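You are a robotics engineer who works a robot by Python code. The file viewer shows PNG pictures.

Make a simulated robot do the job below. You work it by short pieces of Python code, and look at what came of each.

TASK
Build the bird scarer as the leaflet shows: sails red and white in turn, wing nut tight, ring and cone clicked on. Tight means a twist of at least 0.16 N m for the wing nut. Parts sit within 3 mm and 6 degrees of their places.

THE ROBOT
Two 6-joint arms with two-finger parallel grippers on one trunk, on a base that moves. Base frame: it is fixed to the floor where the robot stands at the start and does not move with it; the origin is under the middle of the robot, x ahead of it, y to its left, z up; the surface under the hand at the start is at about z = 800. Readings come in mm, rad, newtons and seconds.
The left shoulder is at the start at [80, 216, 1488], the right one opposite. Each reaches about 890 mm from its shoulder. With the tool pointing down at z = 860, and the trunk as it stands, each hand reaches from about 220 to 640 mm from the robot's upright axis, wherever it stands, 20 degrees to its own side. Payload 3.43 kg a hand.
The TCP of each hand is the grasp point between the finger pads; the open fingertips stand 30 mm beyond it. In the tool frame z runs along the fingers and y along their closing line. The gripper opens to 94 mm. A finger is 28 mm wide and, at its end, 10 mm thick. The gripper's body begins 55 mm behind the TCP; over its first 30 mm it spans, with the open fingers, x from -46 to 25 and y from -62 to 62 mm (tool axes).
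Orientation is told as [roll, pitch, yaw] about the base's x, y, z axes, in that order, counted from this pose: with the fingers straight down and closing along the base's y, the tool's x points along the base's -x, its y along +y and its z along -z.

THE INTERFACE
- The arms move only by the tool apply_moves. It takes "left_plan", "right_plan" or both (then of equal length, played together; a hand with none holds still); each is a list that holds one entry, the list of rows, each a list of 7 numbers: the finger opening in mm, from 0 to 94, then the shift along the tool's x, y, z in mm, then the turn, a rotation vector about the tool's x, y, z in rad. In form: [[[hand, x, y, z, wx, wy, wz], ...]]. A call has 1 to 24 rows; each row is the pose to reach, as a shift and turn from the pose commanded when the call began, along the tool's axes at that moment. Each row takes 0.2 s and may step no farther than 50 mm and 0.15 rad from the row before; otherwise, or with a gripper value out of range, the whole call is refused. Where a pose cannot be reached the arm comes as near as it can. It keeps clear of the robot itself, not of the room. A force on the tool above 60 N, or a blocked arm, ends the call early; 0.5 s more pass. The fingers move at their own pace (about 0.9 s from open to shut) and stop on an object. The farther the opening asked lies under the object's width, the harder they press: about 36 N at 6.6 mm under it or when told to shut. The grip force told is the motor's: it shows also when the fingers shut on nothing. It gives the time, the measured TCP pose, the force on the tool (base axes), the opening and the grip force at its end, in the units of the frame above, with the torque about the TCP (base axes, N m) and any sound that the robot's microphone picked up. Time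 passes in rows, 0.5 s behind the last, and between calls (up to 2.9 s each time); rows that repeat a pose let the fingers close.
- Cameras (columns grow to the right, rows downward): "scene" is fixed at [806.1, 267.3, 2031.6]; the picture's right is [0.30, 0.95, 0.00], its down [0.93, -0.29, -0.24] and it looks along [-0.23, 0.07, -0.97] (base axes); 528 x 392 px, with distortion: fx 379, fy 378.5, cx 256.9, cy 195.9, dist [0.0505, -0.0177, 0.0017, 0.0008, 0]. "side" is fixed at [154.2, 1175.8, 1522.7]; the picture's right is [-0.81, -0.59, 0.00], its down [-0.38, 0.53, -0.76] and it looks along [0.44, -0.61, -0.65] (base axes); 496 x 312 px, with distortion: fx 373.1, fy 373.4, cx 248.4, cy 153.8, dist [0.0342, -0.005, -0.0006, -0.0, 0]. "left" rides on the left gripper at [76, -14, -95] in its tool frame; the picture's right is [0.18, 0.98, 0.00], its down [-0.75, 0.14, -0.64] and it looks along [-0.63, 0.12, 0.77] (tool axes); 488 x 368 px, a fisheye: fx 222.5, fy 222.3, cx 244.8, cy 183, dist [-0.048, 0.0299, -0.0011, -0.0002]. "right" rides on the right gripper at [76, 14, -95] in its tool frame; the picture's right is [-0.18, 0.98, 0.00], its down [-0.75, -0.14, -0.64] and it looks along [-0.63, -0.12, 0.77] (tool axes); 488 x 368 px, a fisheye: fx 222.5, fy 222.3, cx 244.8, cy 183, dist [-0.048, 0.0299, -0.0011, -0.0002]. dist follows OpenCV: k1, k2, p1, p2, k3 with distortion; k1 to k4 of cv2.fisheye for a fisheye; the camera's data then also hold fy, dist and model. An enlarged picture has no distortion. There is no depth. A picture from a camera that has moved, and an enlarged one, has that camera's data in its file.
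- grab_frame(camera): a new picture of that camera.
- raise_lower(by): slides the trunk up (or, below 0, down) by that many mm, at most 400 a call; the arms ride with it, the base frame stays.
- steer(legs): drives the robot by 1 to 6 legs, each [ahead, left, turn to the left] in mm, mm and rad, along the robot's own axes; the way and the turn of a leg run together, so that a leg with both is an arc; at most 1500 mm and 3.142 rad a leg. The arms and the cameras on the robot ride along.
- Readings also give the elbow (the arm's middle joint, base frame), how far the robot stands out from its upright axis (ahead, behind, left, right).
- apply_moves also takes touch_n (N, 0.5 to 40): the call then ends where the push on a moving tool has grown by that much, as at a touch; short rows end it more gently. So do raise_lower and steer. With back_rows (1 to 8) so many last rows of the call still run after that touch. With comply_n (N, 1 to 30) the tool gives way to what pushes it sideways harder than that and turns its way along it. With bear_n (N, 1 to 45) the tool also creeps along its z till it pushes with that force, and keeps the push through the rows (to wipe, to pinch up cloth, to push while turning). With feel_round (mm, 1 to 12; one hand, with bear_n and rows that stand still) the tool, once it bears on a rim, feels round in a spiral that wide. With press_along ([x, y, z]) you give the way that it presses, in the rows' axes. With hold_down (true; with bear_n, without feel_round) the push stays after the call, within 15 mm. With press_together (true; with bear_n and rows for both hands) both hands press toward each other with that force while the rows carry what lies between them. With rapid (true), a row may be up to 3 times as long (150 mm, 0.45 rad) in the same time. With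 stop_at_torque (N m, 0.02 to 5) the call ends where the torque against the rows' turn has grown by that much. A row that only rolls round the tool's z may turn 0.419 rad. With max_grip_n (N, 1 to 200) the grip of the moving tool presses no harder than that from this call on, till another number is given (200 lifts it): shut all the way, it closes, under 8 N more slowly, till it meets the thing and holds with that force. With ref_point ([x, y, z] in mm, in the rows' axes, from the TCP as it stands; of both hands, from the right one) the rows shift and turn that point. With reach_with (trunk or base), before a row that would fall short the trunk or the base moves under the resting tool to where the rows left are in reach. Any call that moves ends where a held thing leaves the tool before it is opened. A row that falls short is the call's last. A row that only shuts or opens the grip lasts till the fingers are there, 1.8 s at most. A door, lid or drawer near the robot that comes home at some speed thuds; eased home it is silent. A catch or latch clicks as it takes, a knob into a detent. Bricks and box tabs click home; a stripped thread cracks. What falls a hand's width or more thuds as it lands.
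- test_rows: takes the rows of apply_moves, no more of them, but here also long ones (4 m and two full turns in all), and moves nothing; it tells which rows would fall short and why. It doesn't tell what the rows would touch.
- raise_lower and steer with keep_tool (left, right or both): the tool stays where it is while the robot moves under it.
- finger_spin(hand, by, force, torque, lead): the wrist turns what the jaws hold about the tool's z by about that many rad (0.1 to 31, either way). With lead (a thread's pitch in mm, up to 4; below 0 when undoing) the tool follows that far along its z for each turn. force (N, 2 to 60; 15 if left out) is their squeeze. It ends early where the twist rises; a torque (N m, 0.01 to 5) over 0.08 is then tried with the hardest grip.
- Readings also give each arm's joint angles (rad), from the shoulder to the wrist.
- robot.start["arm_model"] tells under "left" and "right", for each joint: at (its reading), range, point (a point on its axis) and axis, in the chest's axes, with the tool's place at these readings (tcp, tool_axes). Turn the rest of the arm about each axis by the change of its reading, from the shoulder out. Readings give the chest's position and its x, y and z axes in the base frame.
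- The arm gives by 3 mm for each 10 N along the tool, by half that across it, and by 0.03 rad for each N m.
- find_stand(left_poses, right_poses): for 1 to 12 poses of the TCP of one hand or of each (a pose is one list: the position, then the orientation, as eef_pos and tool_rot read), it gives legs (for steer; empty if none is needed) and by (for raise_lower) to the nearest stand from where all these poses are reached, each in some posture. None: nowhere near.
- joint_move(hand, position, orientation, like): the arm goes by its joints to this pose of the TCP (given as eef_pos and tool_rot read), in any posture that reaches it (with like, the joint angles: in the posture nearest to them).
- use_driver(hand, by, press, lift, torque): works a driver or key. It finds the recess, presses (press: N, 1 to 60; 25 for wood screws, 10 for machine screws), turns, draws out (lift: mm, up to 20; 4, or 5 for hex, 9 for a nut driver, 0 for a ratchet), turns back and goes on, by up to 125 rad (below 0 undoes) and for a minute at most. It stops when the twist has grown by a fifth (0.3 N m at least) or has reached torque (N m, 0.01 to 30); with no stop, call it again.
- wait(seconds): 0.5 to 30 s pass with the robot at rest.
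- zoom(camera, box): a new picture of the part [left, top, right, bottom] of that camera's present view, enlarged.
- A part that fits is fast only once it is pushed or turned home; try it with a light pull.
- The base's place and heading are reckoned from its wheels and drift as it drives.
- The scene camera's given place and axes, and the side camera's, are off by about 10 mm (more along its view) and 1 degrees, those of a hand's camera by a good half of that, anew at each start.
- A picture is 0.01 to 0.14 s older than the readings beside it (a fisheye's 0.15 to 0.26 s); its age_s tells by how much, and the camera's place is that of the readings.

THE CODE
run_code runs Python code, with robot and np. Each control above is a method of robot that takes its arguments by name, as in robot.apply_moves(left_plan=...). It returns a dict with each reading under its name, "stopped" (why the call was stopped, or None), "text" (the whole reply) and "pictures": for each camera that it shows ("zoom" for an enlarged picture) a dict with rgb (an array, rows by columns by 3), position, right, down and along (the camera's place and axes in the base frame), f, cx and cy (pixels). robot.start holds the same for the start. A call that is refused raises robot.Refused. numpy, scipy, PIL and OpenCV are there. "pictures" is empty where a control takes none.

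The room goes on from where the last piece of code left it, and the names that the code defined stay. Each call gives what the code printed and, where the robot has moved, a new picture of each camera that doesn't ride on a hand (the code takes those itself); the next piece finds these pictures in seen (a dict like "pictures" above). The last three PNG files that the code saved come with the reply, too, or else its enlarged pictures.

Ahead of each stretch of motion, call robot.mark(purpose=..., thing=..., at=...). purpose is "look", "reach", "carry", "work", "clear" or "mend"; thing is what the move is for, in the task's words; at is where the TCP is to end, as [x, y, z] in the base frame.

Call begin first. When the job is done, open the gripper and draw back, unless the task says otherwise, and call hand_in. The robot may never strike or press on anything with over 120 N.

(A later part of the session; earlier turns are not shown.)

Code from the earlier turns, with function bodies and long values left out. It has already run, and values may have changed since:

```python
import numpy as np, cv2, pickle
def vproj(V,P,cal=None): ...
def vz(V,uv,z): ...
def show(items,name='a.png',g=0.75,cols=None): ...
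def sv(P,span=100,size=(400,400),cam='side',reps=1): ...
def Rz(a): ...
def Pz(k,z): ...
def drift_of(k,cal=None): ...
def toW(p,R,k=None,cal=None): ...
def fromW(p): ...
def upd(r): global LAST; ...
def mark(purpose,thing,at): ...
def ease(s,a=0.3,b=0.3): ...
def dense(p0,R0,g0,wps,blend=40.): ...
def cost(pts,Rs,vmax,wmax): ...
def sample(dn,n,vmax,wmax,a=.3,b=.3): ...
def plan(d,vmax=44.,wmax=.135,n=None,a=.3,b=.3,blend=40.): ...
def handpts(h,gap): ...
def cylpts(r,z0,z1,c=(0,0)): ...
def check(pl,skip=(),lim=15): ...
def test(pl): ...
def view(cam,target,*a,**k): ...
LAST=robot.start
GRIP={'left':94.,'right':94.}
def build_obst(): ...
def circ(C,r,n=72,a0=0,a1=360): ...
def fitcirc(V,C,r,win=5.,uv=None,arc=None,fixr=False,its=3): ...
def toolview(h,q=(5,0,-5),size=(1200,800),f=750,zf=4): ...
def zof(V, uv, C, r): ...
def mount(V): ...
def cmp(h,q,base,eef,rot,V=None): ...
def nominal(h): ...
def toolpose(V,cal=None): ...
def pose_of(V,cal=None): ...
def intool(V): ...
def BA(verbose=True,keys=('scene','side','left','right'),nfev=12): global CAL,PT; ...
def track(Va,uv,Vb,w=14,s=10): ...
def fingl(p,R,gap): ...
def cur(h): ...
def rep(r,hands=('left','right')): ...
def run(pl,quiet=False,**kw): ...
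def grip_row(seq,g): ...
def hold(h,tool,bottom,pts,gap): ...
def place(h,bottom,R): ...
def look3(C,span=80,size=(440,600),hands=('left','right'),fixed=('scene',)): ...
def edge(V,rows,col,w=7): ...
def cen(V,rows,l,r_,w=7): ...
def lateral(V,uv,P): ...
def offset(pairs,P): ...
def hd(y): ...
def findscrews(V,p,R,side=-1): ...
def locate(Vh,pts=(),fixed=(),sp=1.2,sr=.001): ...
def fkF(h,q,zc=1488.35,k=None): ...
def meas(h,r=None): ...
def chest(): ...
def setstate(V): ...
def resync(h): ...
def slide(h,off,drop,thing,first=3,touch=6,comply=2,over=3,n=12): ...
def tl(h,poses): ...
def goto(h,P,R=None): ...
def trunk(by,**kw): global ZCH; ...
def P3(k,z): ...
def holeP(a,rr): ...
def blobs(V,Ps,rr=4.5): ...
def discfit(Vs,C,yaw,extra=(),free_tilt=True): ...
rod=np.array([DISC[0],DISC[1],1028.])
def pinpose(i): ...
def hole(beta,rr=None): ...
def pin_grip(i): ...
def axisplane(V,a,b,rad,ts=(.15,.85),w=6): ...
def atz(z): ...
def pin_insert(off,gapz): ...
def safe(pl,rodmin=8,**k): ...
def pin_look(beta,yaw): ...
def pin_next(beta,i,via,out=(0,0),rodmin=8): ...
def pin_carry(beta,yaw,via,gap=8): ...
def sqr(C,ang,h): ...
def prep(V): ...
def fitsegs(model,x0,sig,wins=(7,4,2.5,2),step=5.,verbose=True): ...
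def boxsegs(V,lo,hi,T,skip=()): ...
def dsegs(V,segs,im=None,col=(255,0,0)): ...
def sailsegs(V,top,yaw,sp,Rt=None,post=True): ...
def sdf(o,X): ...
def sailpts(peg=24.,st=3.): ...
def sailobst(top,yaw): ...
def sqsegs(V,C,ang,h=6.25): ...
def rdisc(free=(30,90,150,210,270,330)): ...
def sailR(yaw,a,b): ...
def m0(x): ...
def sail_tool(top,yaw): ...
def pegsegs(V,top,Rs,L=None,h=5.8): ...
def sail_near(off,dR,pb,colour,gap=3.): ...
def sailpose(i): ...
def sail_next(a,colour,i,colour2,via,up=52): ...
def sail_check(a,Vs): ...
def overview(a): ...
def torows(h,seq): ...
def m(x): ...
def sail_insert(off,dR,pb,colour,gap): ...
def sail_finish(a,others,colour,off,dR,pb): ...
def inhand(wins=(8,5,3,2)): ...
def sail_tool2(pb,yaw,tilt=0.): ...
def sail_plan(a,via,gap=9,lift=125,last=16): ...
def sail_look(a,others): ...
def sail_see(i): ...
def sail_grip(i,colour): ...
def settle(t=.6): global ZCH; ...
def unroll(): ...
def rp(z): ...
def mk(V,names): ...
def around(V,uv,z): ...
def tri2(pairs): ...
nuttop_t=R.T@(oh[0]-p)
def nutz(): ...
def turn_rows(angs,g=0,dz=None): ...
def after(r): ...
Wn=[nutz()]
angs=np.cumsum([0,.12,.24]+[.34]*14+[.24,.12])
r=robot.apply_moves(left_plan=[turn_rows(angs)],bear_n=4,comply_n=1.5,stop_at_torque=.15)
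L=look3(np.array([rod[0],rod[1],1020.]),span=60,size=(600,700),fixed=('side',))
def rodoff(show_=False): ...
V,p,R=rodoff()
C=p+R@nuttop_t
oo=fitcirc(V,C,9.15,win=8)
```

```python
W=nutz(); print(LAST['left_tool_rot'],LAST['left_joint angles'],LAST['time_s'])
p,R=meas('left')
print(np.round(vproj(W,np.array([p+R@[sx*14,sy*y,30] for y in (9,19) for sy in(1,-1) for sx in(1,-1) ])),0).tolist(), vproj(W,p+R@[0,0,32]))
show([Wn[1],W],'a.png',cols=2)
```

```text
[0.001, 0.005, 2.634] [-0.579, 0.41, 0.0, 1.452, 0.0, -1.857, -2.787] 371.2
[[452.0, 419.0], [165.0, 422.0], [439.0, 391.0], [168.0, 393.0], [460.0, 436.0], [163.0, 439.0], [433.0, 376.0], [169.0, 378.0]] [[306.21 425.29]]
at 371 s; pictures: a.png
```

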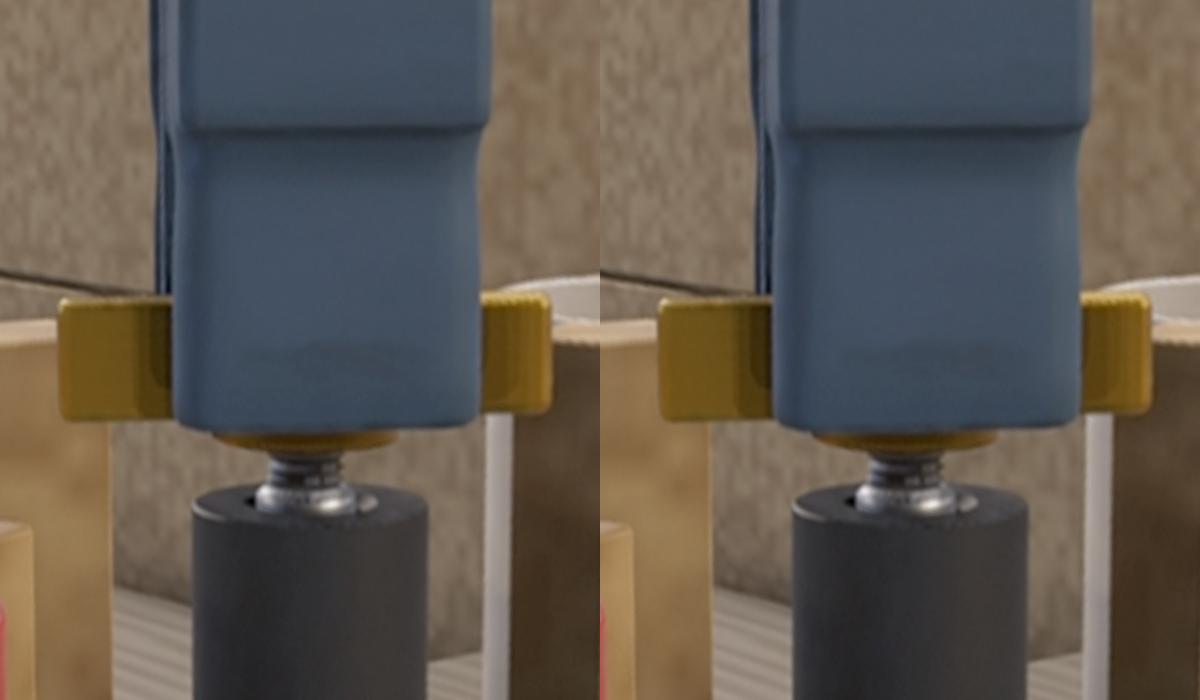

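```python
prof=np.array([.3,.415,.415,.415,.415,.415,.415,.3516]); prof*=np.pi/prof.sum(); print(prof.max())
def regrip(back=np.pi,force=15,dz=0.):
    a=-np.cumsum(prof)*back/np.pi
    rows=turn_rows([0],58)+turn_rows(a,58)+turn_rows([a[-1]],0)
    r=robot.apply_moves(left_plan=[rows],max_grip_n=force); after(r); GRIP['left']=0; return r
def stroke(ang=np.pi,tq=.08,bear=3):
    a=np.cumsum(prof)*ang/np.pi
    r=robot.apply_moves(left_plan=[turn_rows(a)],bear_n=bear,comply_n=1.5,stop_at_torque=tq); after(r); return r
mark('work','wing nut',[511.5,461.4,1034])
regrip()
Wn.append(nutz()); V,p,R=rodoff()
show([V,Wn[-1]],'a.png',cols=2)
```

```text
0.4149990295517456
[ 512.   461.  1038.1] yaw -29.3 q7 0.356 gap 18.3 grip 12.3 F [-0.3, 1.1, 1.1] T [0.01, 0.02, -0.02] t 376.7 None {}
at 377 s; pictures: scene, side, a.png
```

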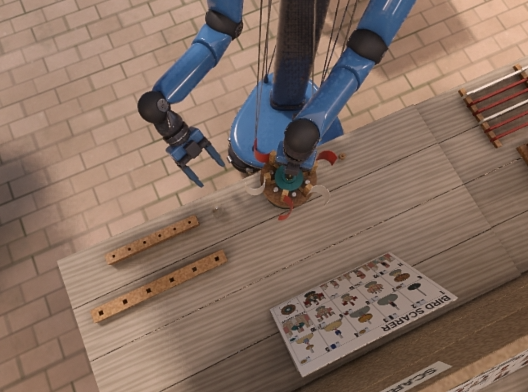

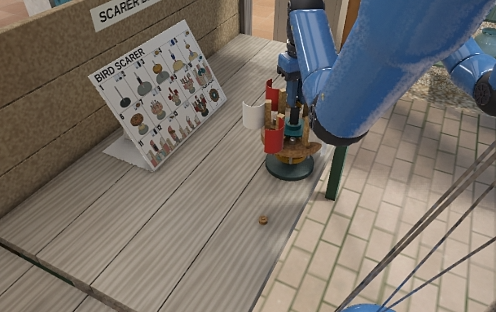

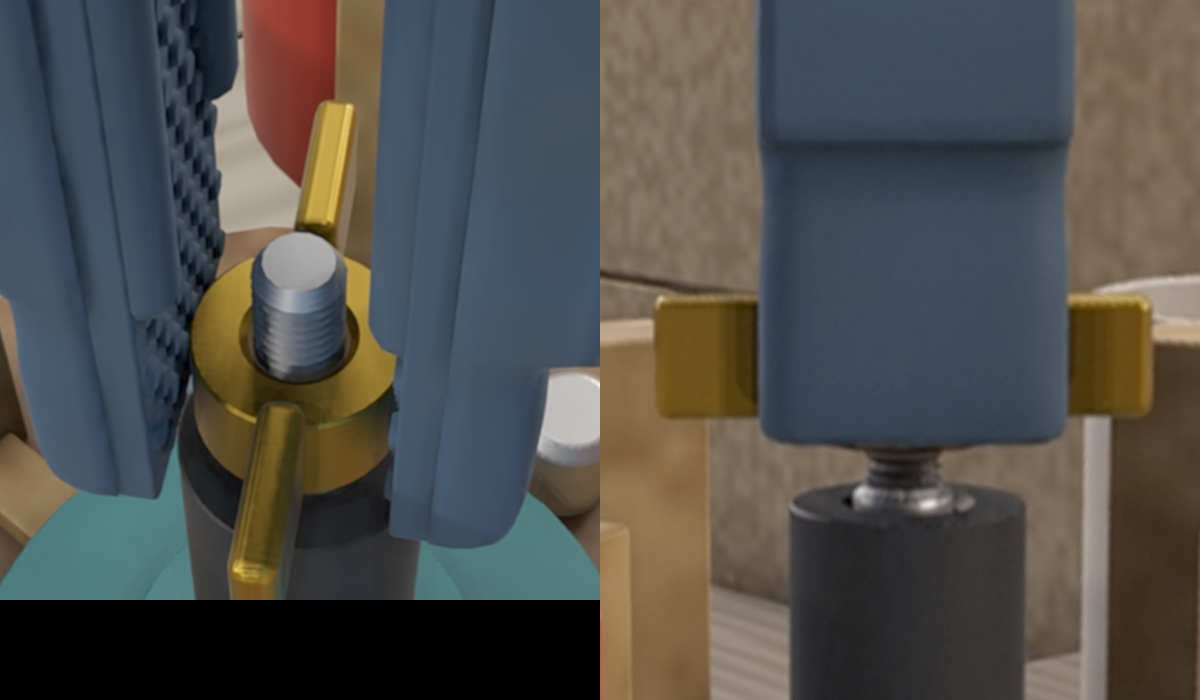

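```python
r=stroke(bear=2.5)
Wn.append(nutz()); V,p,R=rodoff()
show([V,Wn[-2],Wn[-1]],'a.png',cols=3)
```

```text
[ 511.8  461.2 1037.1] yaw 150.7 q7 -2.786 gap 17.3 grip 14.2 F [0.3, 1.2, 3.3] T [0.0, -0.01, 0.02] t 379.5 None {}
at 379 s; pictures: scene, side, a.png
```

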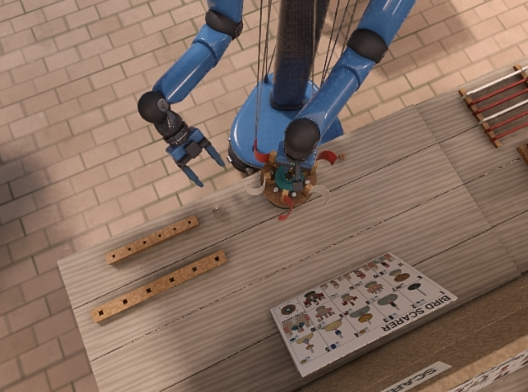

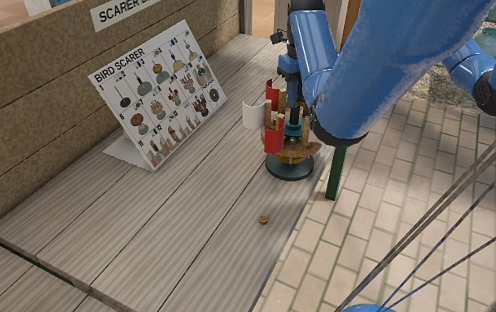

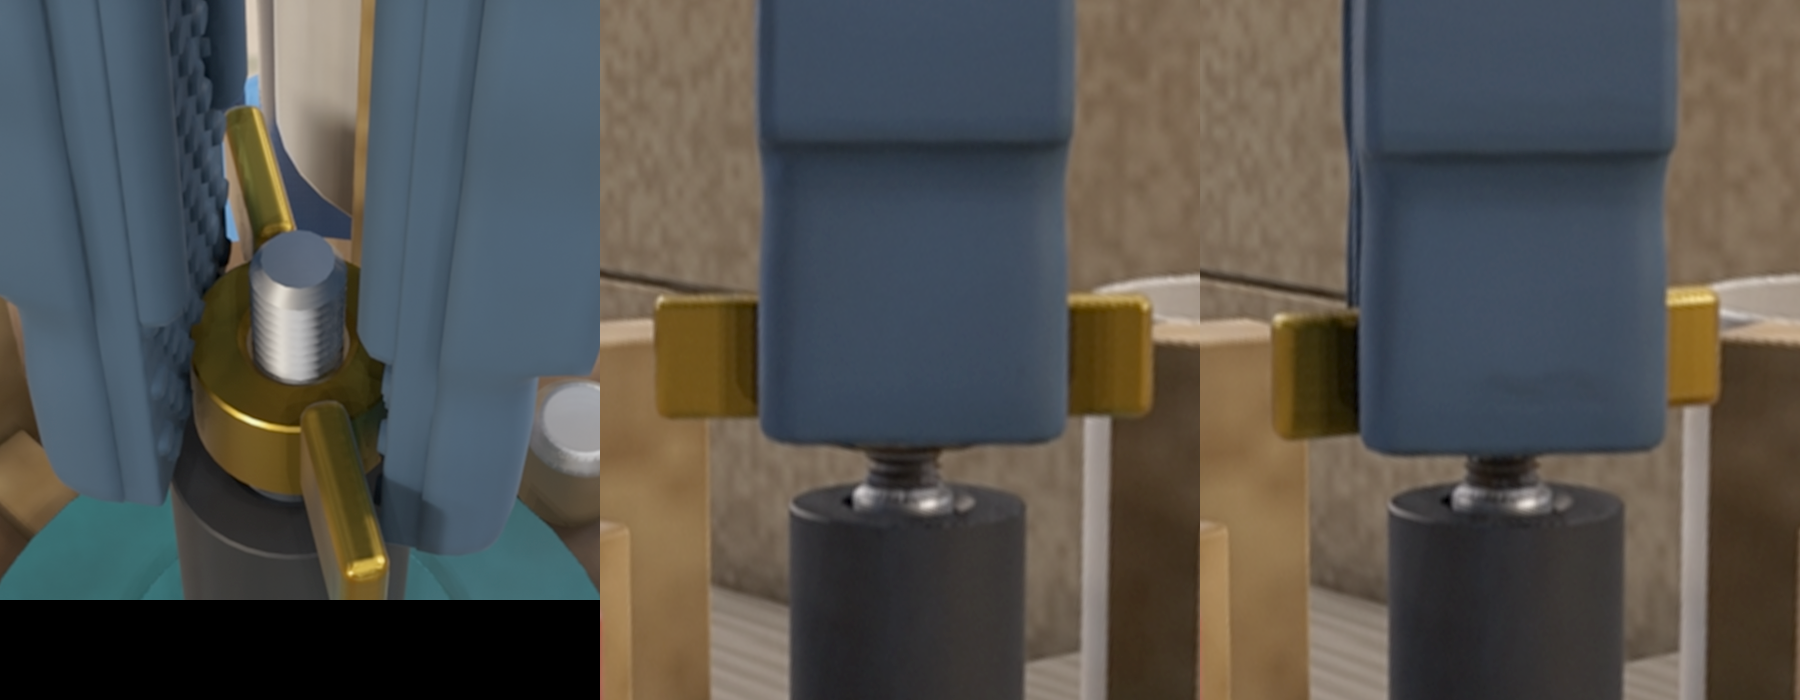

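```python
def prf(ang):
    n=int(np.ceil((ang-.62)/.415)); pr=np.array([.3]+[.415]*n+[.32]); return np.cumsum(pr)*ang/pr.sum()
def regrip(back=np.pi,force=25,dz=0.):
    a=-prf(back-.1)-.1
    rows=turn_rows([0],58)+turn_rows([-.1],58,[dz])+turn_rows(a,58,[dz]*len(a))+turn_rows([a[-1]],0,[dz])
    r=robot.apply_moves(left_plan=[rows],max_grip_n=force); after(r); GRIP['left']=0; return r
def stroke(ang=np.pi,tq=.09):
    a=prf(ang); dz=a/(2*np.pi)*1.25
    try: r=robot.apply_moves(left_plan=[turn_rows(a,0,dz)],comply_n=1.5,stop_at_torque=tq)
    except robot.Refused as e:
        print('refused',e); r=robot.apply_moves(left_plan=[turn_rows(a)],comply_n=1.5,stop_at_torque=tq)
    after(r); return r
regrip(np.pi+.38,25,-2.6)
Wn.append(nutz()); V0,p,R=rodoff()
r=stroke(np.pi+.38)
Wn.append(nutz()); V,p,R=rodoff()
show([V0,V,Wn[-2],Wn[-1]],'a.png',cols=2)
```

```text
[ 511.2  461.7 1037.7] yaw -7.6 q7 0.735 gap 17.9 grip 21.7 F [-0.4, 0.7, 0.5] T [-0.01, -0.03, 0.0] t 386.0 None {}
[ 511.2  461.8 1037.1] yaw 150.5 q7 -2.789 gap 17.9 grip 21.9 F [1.4, -1.2, 0.1] T [-0.04, -0.02, -0.02] t 388.7 None {}
at 389 s; pictures: scene, side, a.png
```

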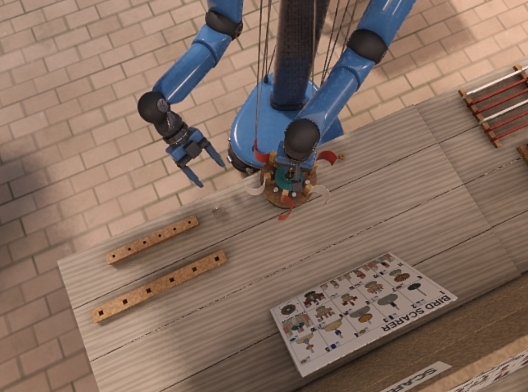

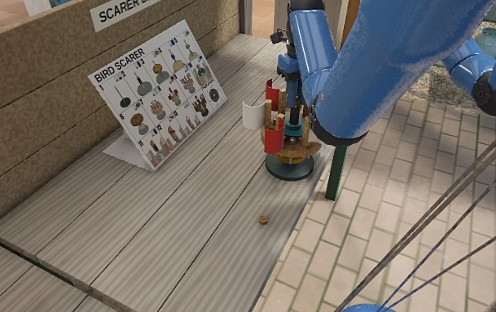

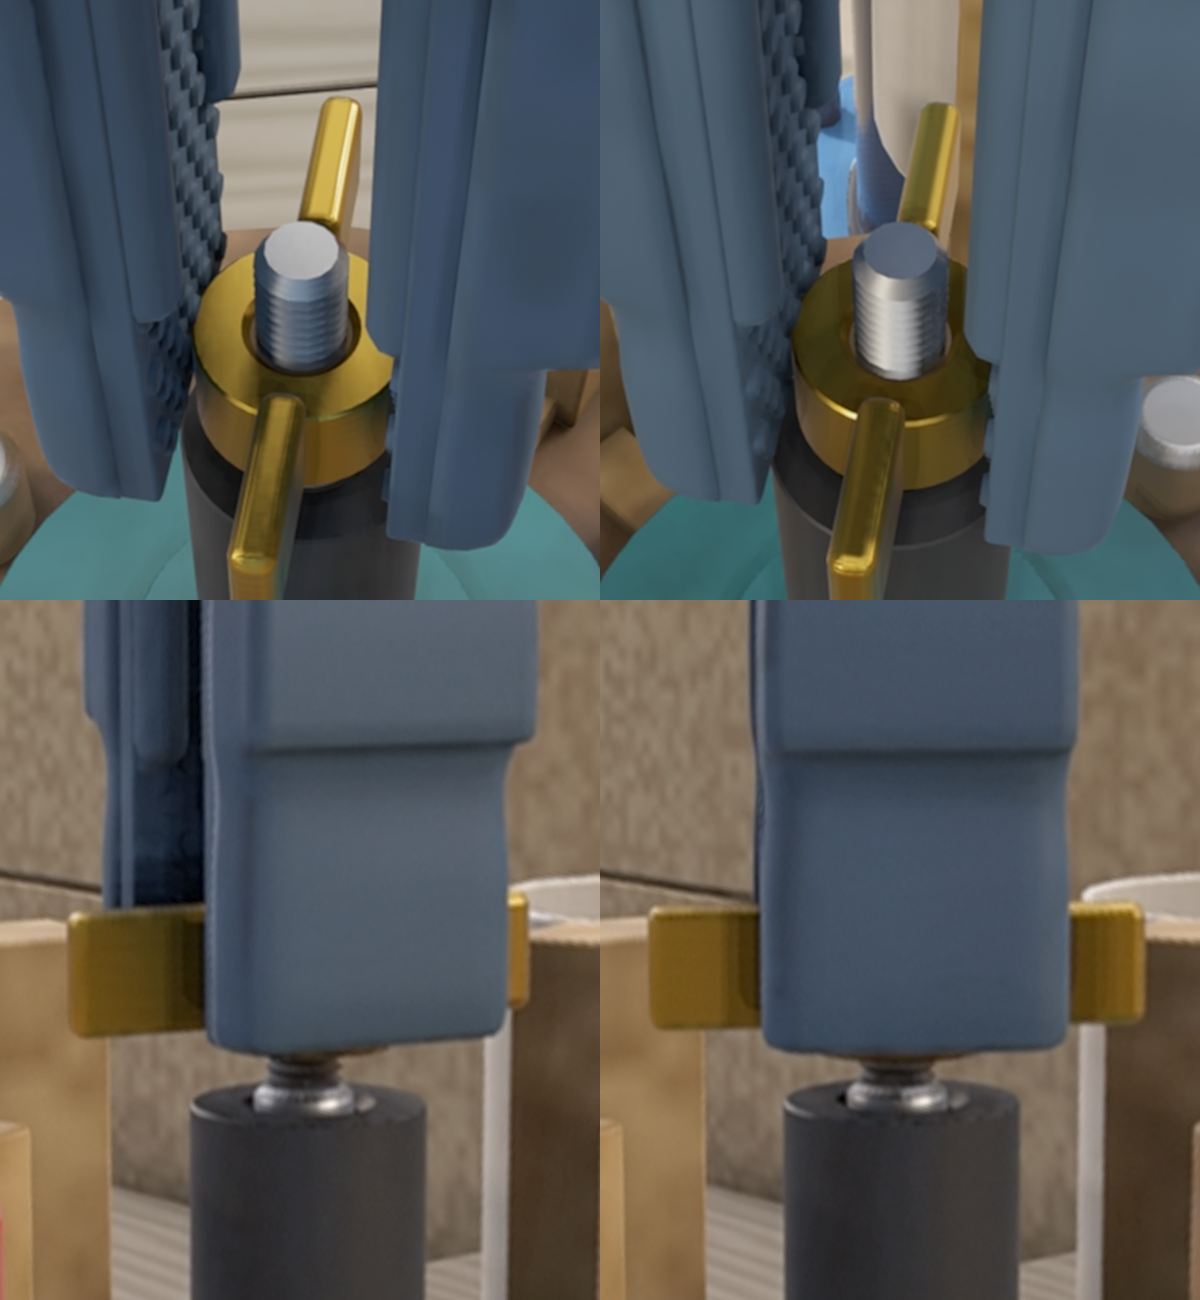

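```python
for i in range(4):
    r=regrip(np.pi,25,-.3 if i==0 else 0.)
    if r['stopped'] or not 17<r['left_finger_gap']<19.5: break
    r=stroke()
    if r['stopped'] or np.linalg.norm(r['left_wrist_force'])>5: break
Wn.append(nutz()); V,p,R=rodoff()
show([V,Wn[-2],Wn[-1]],'a.png',cols=3)
```

```text
[ 510.9  462.8 1037.2] yaw -29.4 q7 0.354 gap 17.9 grip 23.3 F [1.2, -1.8, -0.4] T [-0.05, -0.06, 0.0] t 393.7 None {}
[ 511.   462.2 1036.2] yaw 150.6 q7 -2.787 gap 17.9 grip 23.3 F [-0.6, 0.6, -0.1] T [-0.01, 0.03, 0.02] t 396.1 None {}
[ 510.9  461.9 1037.1] yaw -29.3 q7 0.356 gap 17.9 grip 22.9 F [0.0, 0.5, 0.4] T [0.01, 0.03, -0.02] t 401.4 None {}
[ 512.3  462.1 1037.1] yaw 150.3 q7 -2.794 gap 17.9 grip 23.1 F [-0.9, -0.6, 0.5] T [-0.04, 0.04, -0.01] t 403.9 None {}
[ 511.3  462.4 1036.5] yaw -29.5 q7 0.353 gap 17.9 grip 23.5 F [-0.7, -0.8, -0.5] T [-0.04, 0.02, 0.03] t 409.4 None {}
[ 511.8  462.4 1036.1] yaw 150.5 q7 -2.791 gap 17.9 grip 23.3 F [1.8, -2.6, 0.6] T [-0.02, -0.04, 0.05] t 411.9 None {}
[ 511.2  461.5 1037.7] yaw -29.2 q7 0.358 gap 17.9 grip 22.9 F [-0.1, 0.8, 2.3] T [0.03, 0.0, 0.0] t 417.0 None {}
[ 511.7  461.3 1037.5] yaw 150.6 q7 -2.787 gap 17.9 grip 23.2 F [0.3, 0.8, 1.9] T [-0.02, 0.02, -0.01] t 419.6 None {}
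at 420 s; pictures: scene, side, a.png
```

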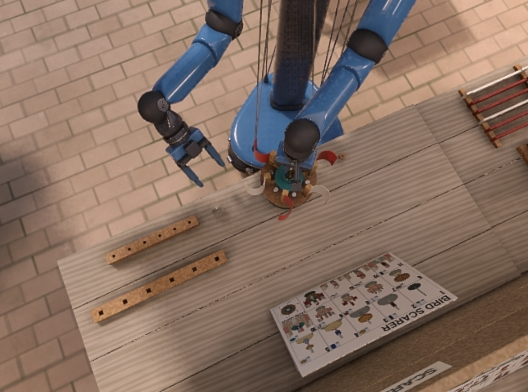

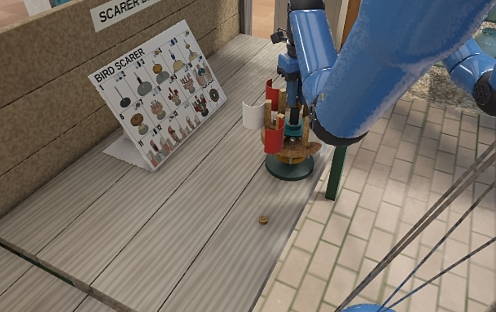

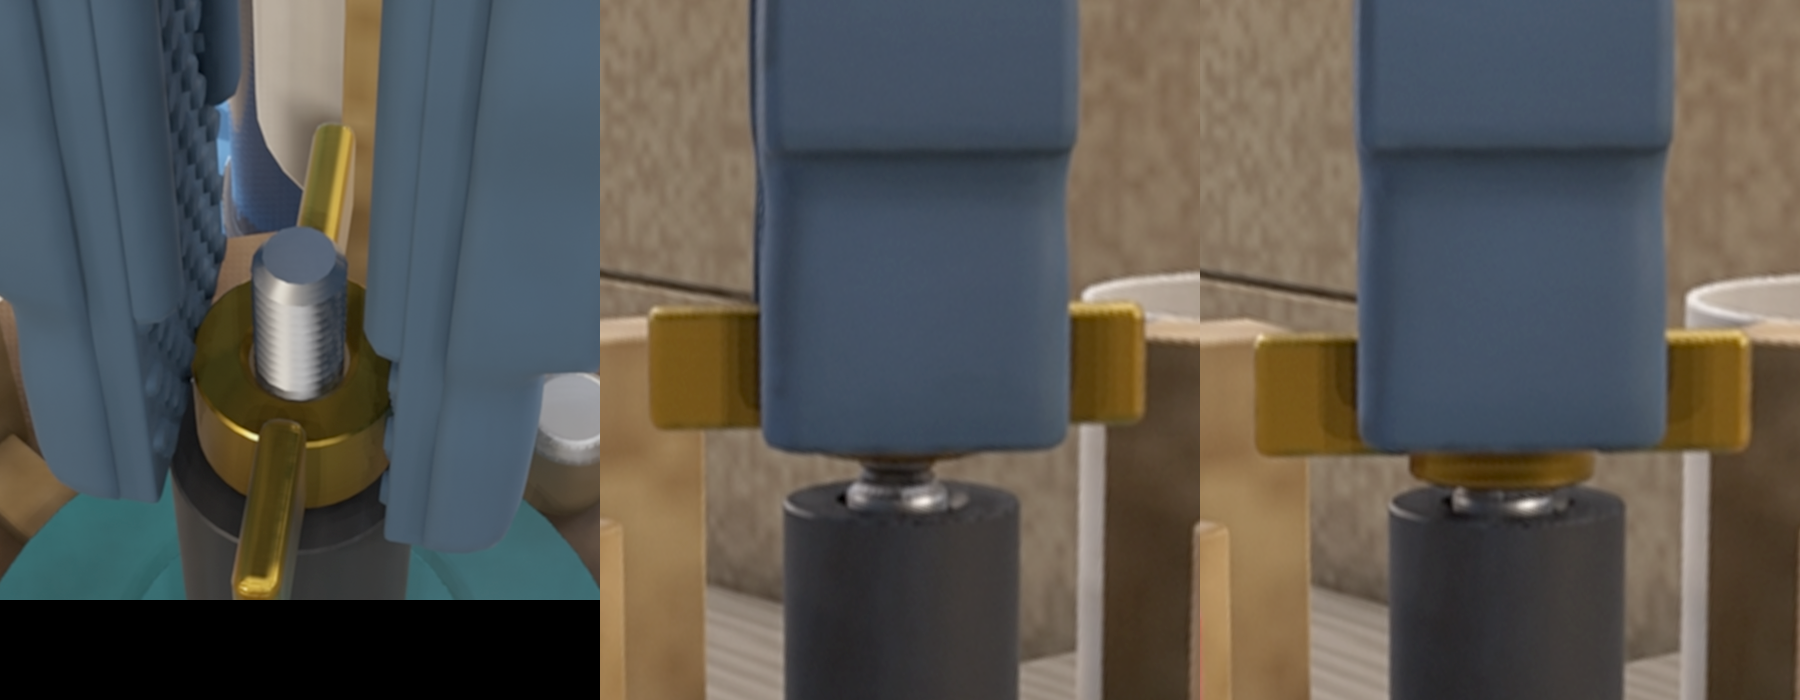

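```python
def stroke(ang=np.pi,tq=.09,step=.27):
    n=int(np.ceil(ang/step)); a=np.linspace(0,ang,n+1)[1:]; dz=a/(2*np.pi)*1.25
    r=robot.apply_moves(left_plan=[turn_rows(a,0,dz)],comply_n=2,stop_at_torque=tq)
    after(r); return r
for i in range(3):
    r=regrip(np.pi,25,.6 if i==0 else .2)
    if r['stopped'] or not 17<r['left_finger_gap']<19.5: break
    r=stroke()
    if r['stopped'] or np.linalg.norm(r['left_wrist_force'])>5: break
Wn.append(nutz()); V,p,R=rodoff()
show([V,Wn[-2],Wn[-1]],'a.png',cols=3)
```

```text
[ 511.8  461.7 1036.5] yaw -29.4 q7 0.354 gap 17.9 grip 23.6 F [1.9, -0.4, 0.3] T [-0.02, 0.01, 0.01] t 424.4 None {}
[ 510.4  462.8 1035.5] yaw 150.7 q7 -2.786 gap 17.9 grip 23.3 F [-0.6, 0.5, 0.0] T [0.02, 0.02, 0.02] t 427.1 None {}
[ 511.2  461.7 1034.9] yaw -29.5 q7 0.353 gap 18.0 grip 22.8 F [2.9, -0.7, 0.9] T [-0.01, -0.02, 0.0] t 432.9 None {}
[ 512.1  461.5 1034.9] yaw -150.8 q7 -1.765 gap 17.0 grip 19.9 F [-0.1, 0.7, 0.3] T [0.02, 0.03, -0.16] t 435.4 stopped in row 9 (left hand): the torque grew by the amount asked; the commanded pose is now the measured one {}
at 435 s; pictures: scene, side, a.png
```

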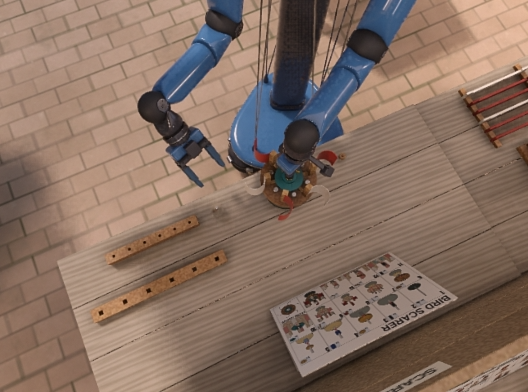

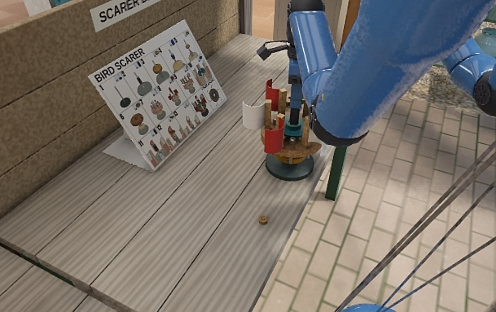

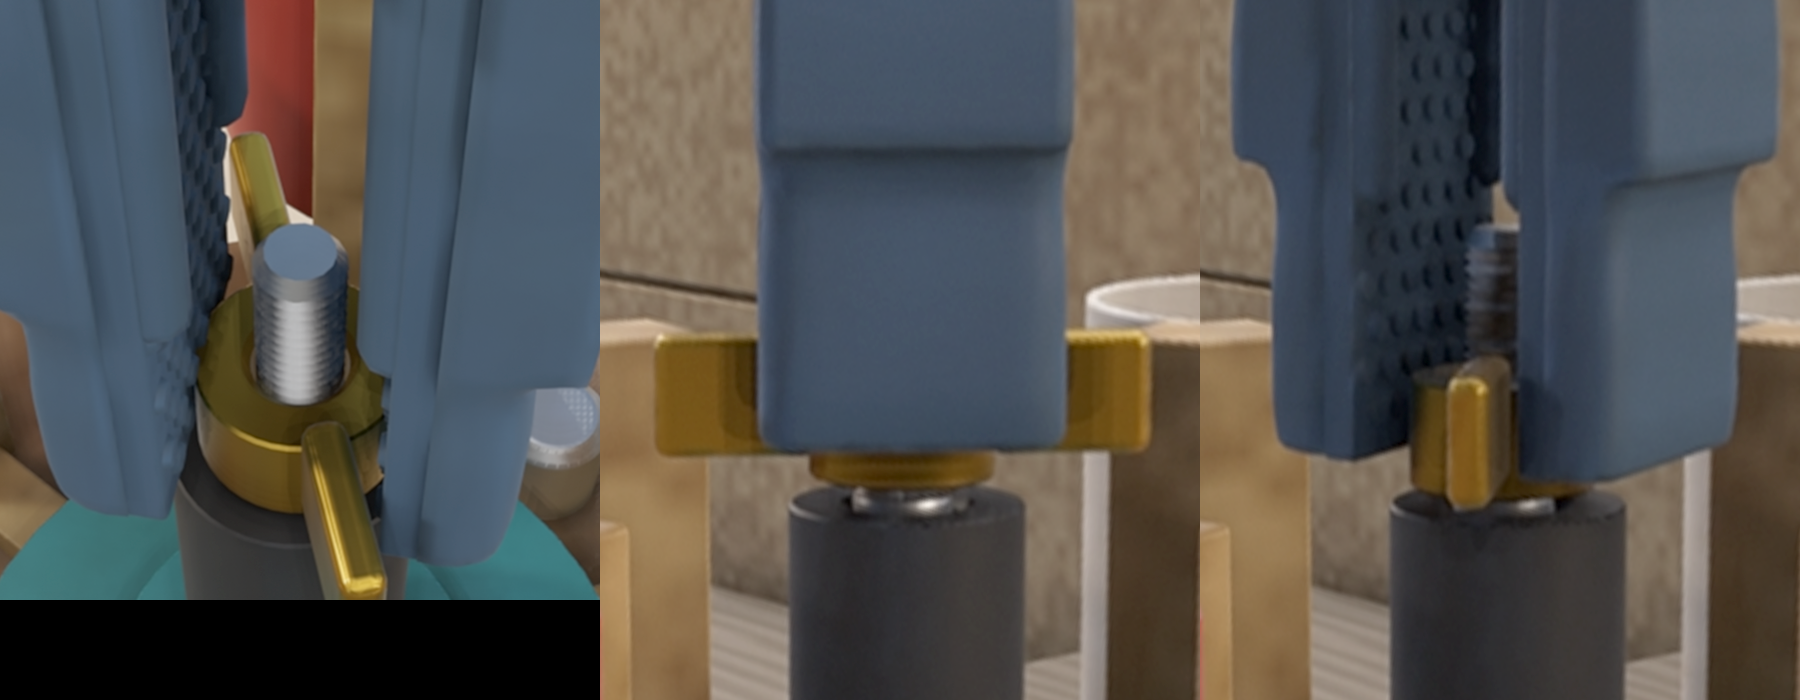

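```python
Wref=sv(np.array([rod[0],rod[1],960.]),300,(600,600),'scene',3)
a=np.array([0,.015,.03,.045,.06,.06,.06])
r=robot.apply_moves(left_plan=[turn_rows(a)],max_grip_n=40,stop_at_torque=.45); after(r)
print([l for l in r['text'].split('\n') if 'torque' in l or 'mean' in l])
```

```text
[ 512.1  461.5 1034.9] yaw -153.5 q7 -1.812 gap 16.6 grip 35.7 F [-0.7, -0.2, 0.4] T [-0.04, 0.01, 0.18] t 436.8 None {'left_mean force': [0.24, 0.41, 0.32]}
['left_mean force: [0.24, 0.41, 0.32]', 'left_ft_torque: [-0.04, 0.01, 0.18]', 'right_mean force: [0.47, -0.16, -0.11]', 'right_ft_torque: [0.03, -0.01, -0.01]']
at 437 s; pictures: scene, side, 2583_zoom.png, 2584_zoom.png, 2585_zoom.png
```

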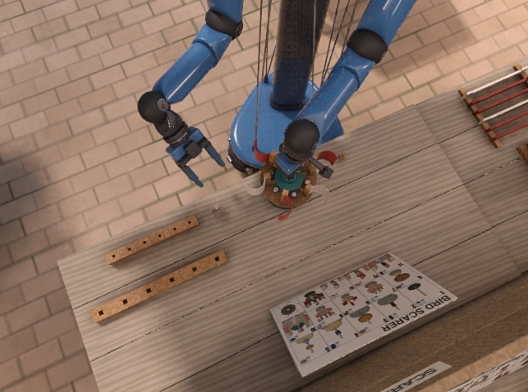

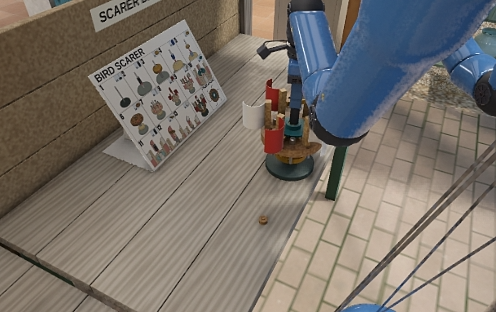

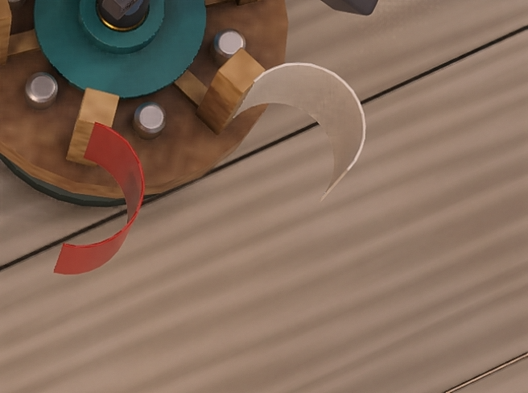

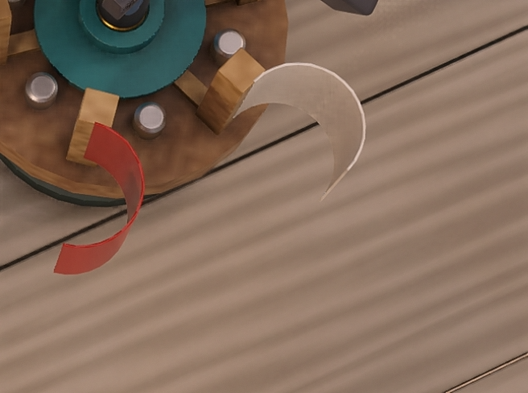

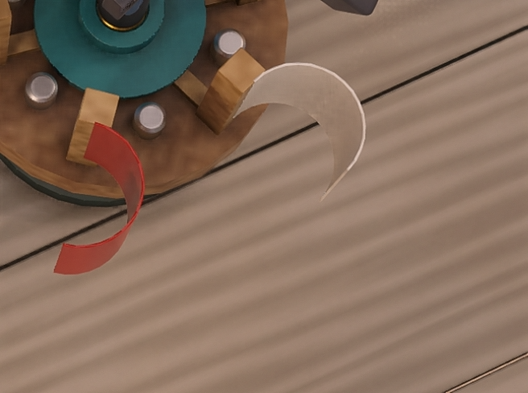

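```python
W1=sv(np.array([rod[0],rod[1],960.]),300,(600,600),'scene',3)
a=np.array([.012,.024,.036,.036,.036])
r=robot.apply_moves(left_plan=[turn_rows(a)],stop_at_torque=.14); after(r)
W2=sv(np.array([rod[0],rod[1],960.]),300,(600,600),'scene',3)
Wn.append(nutz()); V,p,R=rodoff()
show([Wref,W1,W2,V,Wn[-2],Wn[-1]],'a.png',cols=3)
```

```text
[ 511.9  462.6 1034.3] yaw -155.4 q7 -1.847 gap 16.6 grip 36.1 F [-1.5, -2.8, 0.3] T [-0.04, -0.01, 0.15] t 437.9 None {'left_mean force': [-1.33, -1.69, 0.04]}
at 438 s; pictures: scene, side, a.png
```

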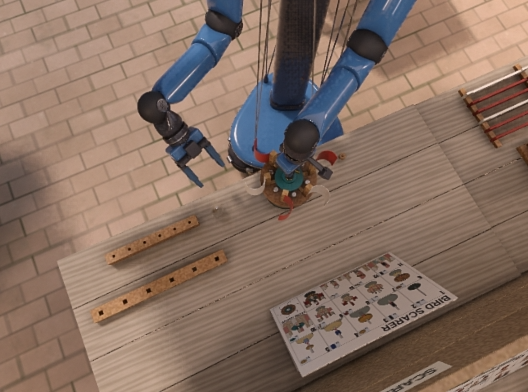

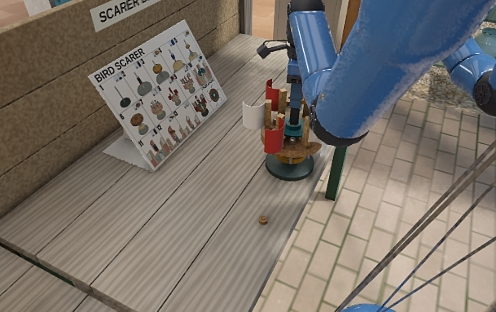

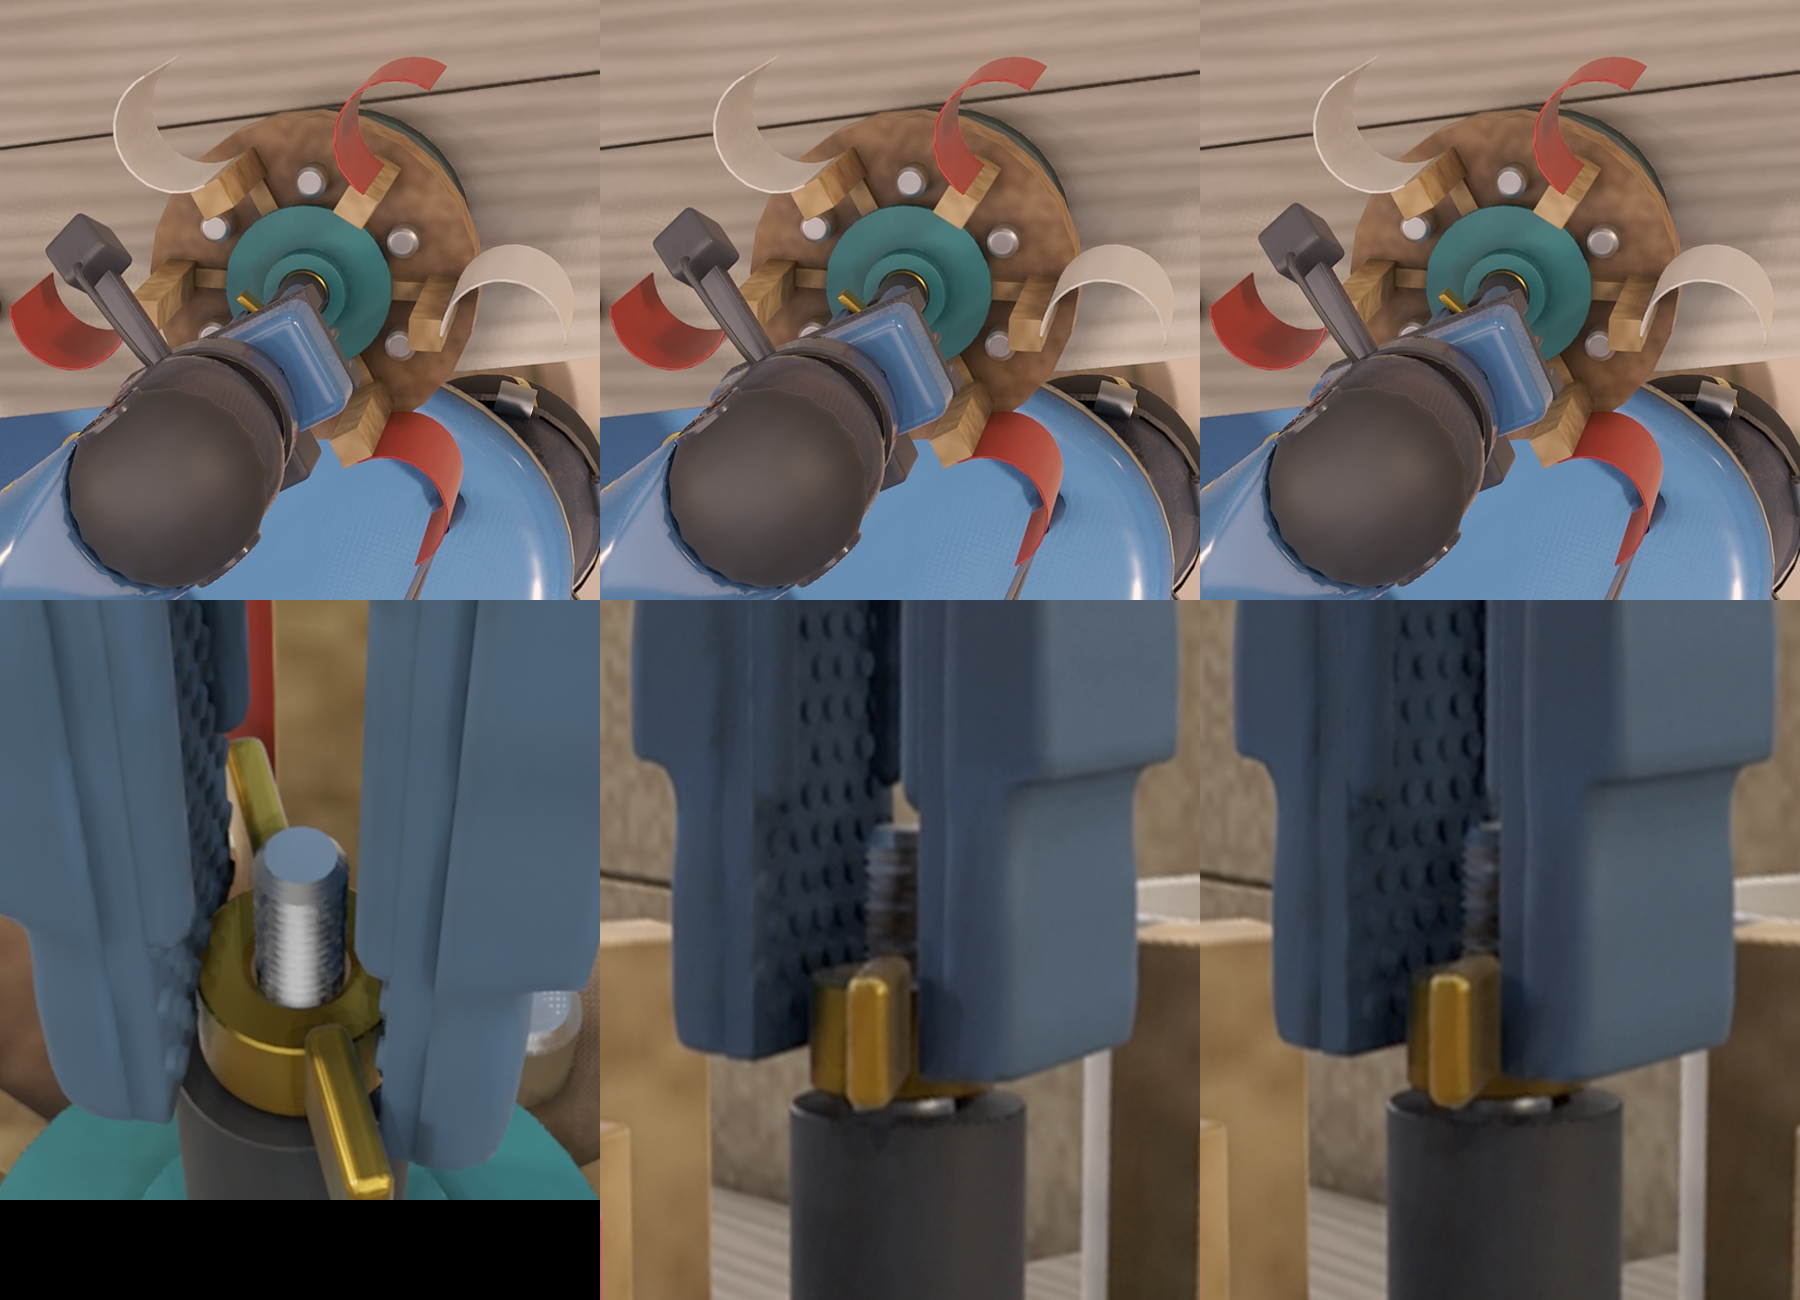

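```python
a=np.arange(1,17)*.04
r=robot.apply_moves(left_plan=[turn_rows(a)],stop_at_torque=.11); after(r)
W3=sv(np.array([rod[0],rod[1],960.]),300,(600,600),'scene',3)
Wn.append(nutz()); V,p,R=rodoff()
show([Wref,W2,W3,V,Wn[-2],Wn[-1]],'a.png',cols=3)
```

```text
[ 512.2  461.3 1034.7] yaw -164.9 q7 -2.011 gap 16.7 grip 36.8 F [-0.9, -0.2, 1.4] T [0.02, 0.06, -0.07] t 439.9 stopped in row 5 (left hand): the torque grew by the amount asked; the commanded pose is now the measured one {}
at 440 s; pictures: scene, side, a.png
```

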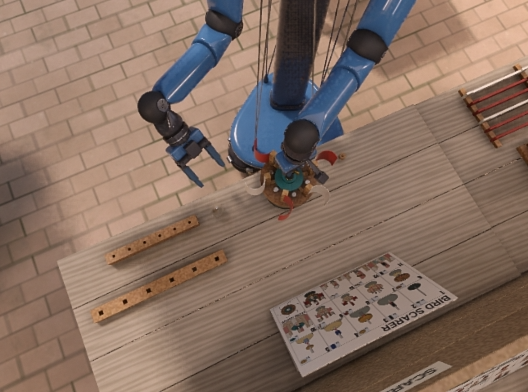

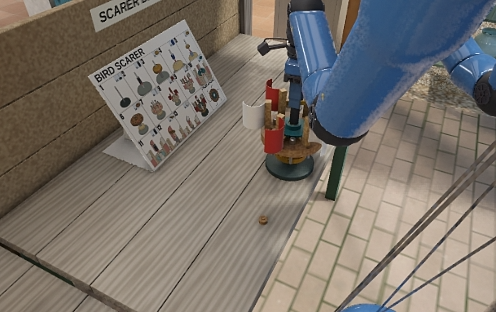

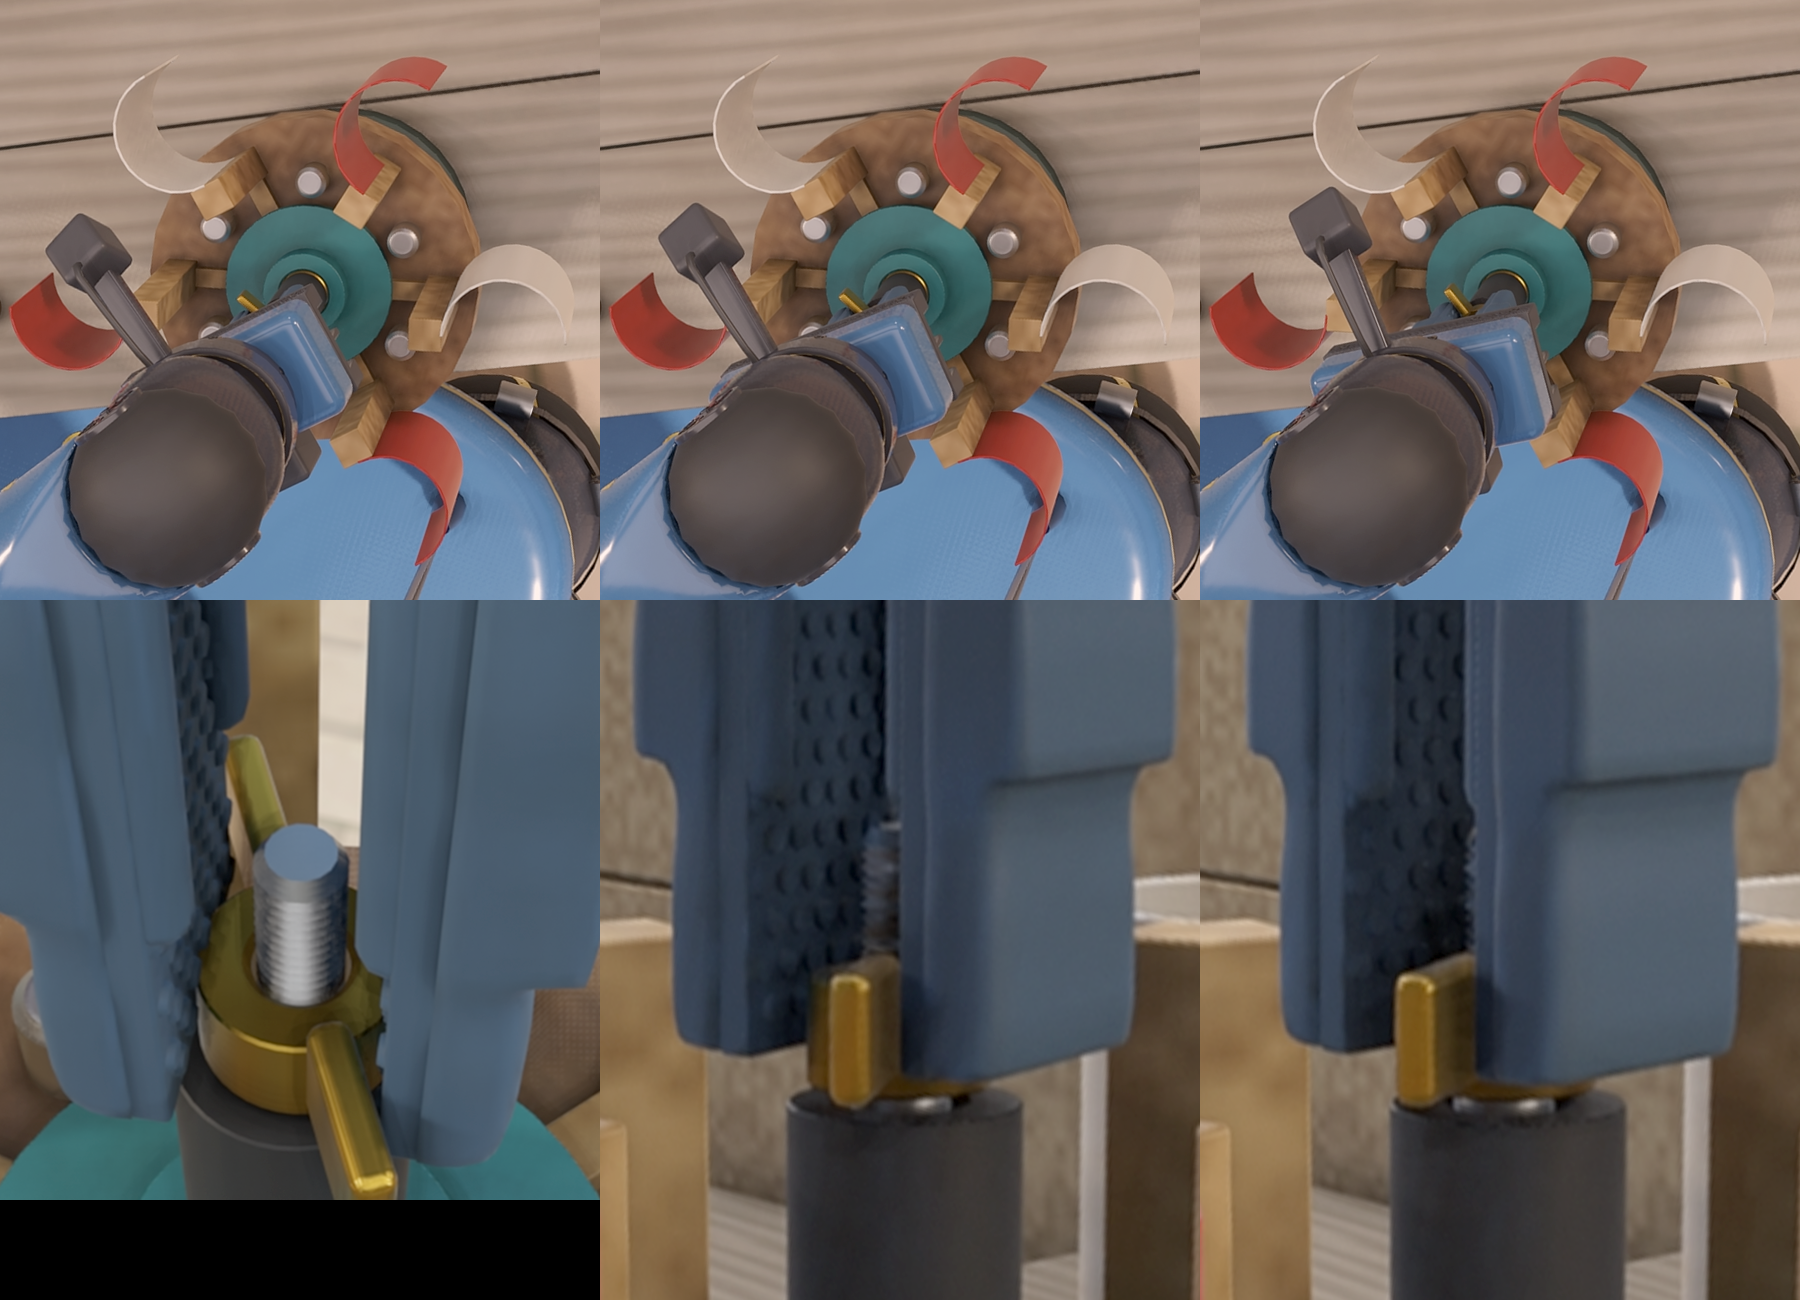

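```python
a=np.array([.015,.03,.04,.04,.04])
r=robot.apply_moves(left_plan=[turn_rows(a)],stop_at_torque=.45); after(r)
Wn.append(nutz()); W4=sv(np.array([rod[0],rod[1],960.]),300,(600,600),'scene',3)
show([W4,Wn[-2],Wn[-1]],'a.png',cols=3)
```

```text
[ 512.2  461.3 1034.7] yaw -166.5 q7 -2.039 gap 16.7 grip 35.9 F [-1.6, 0.2, 0.9] T [-0.02, -0.02, 0.28] t 441.4 None {'left_mean force': [-1.06, 0.03, 1.05]}
at 441 s; pictures: scene, side, a.png
```

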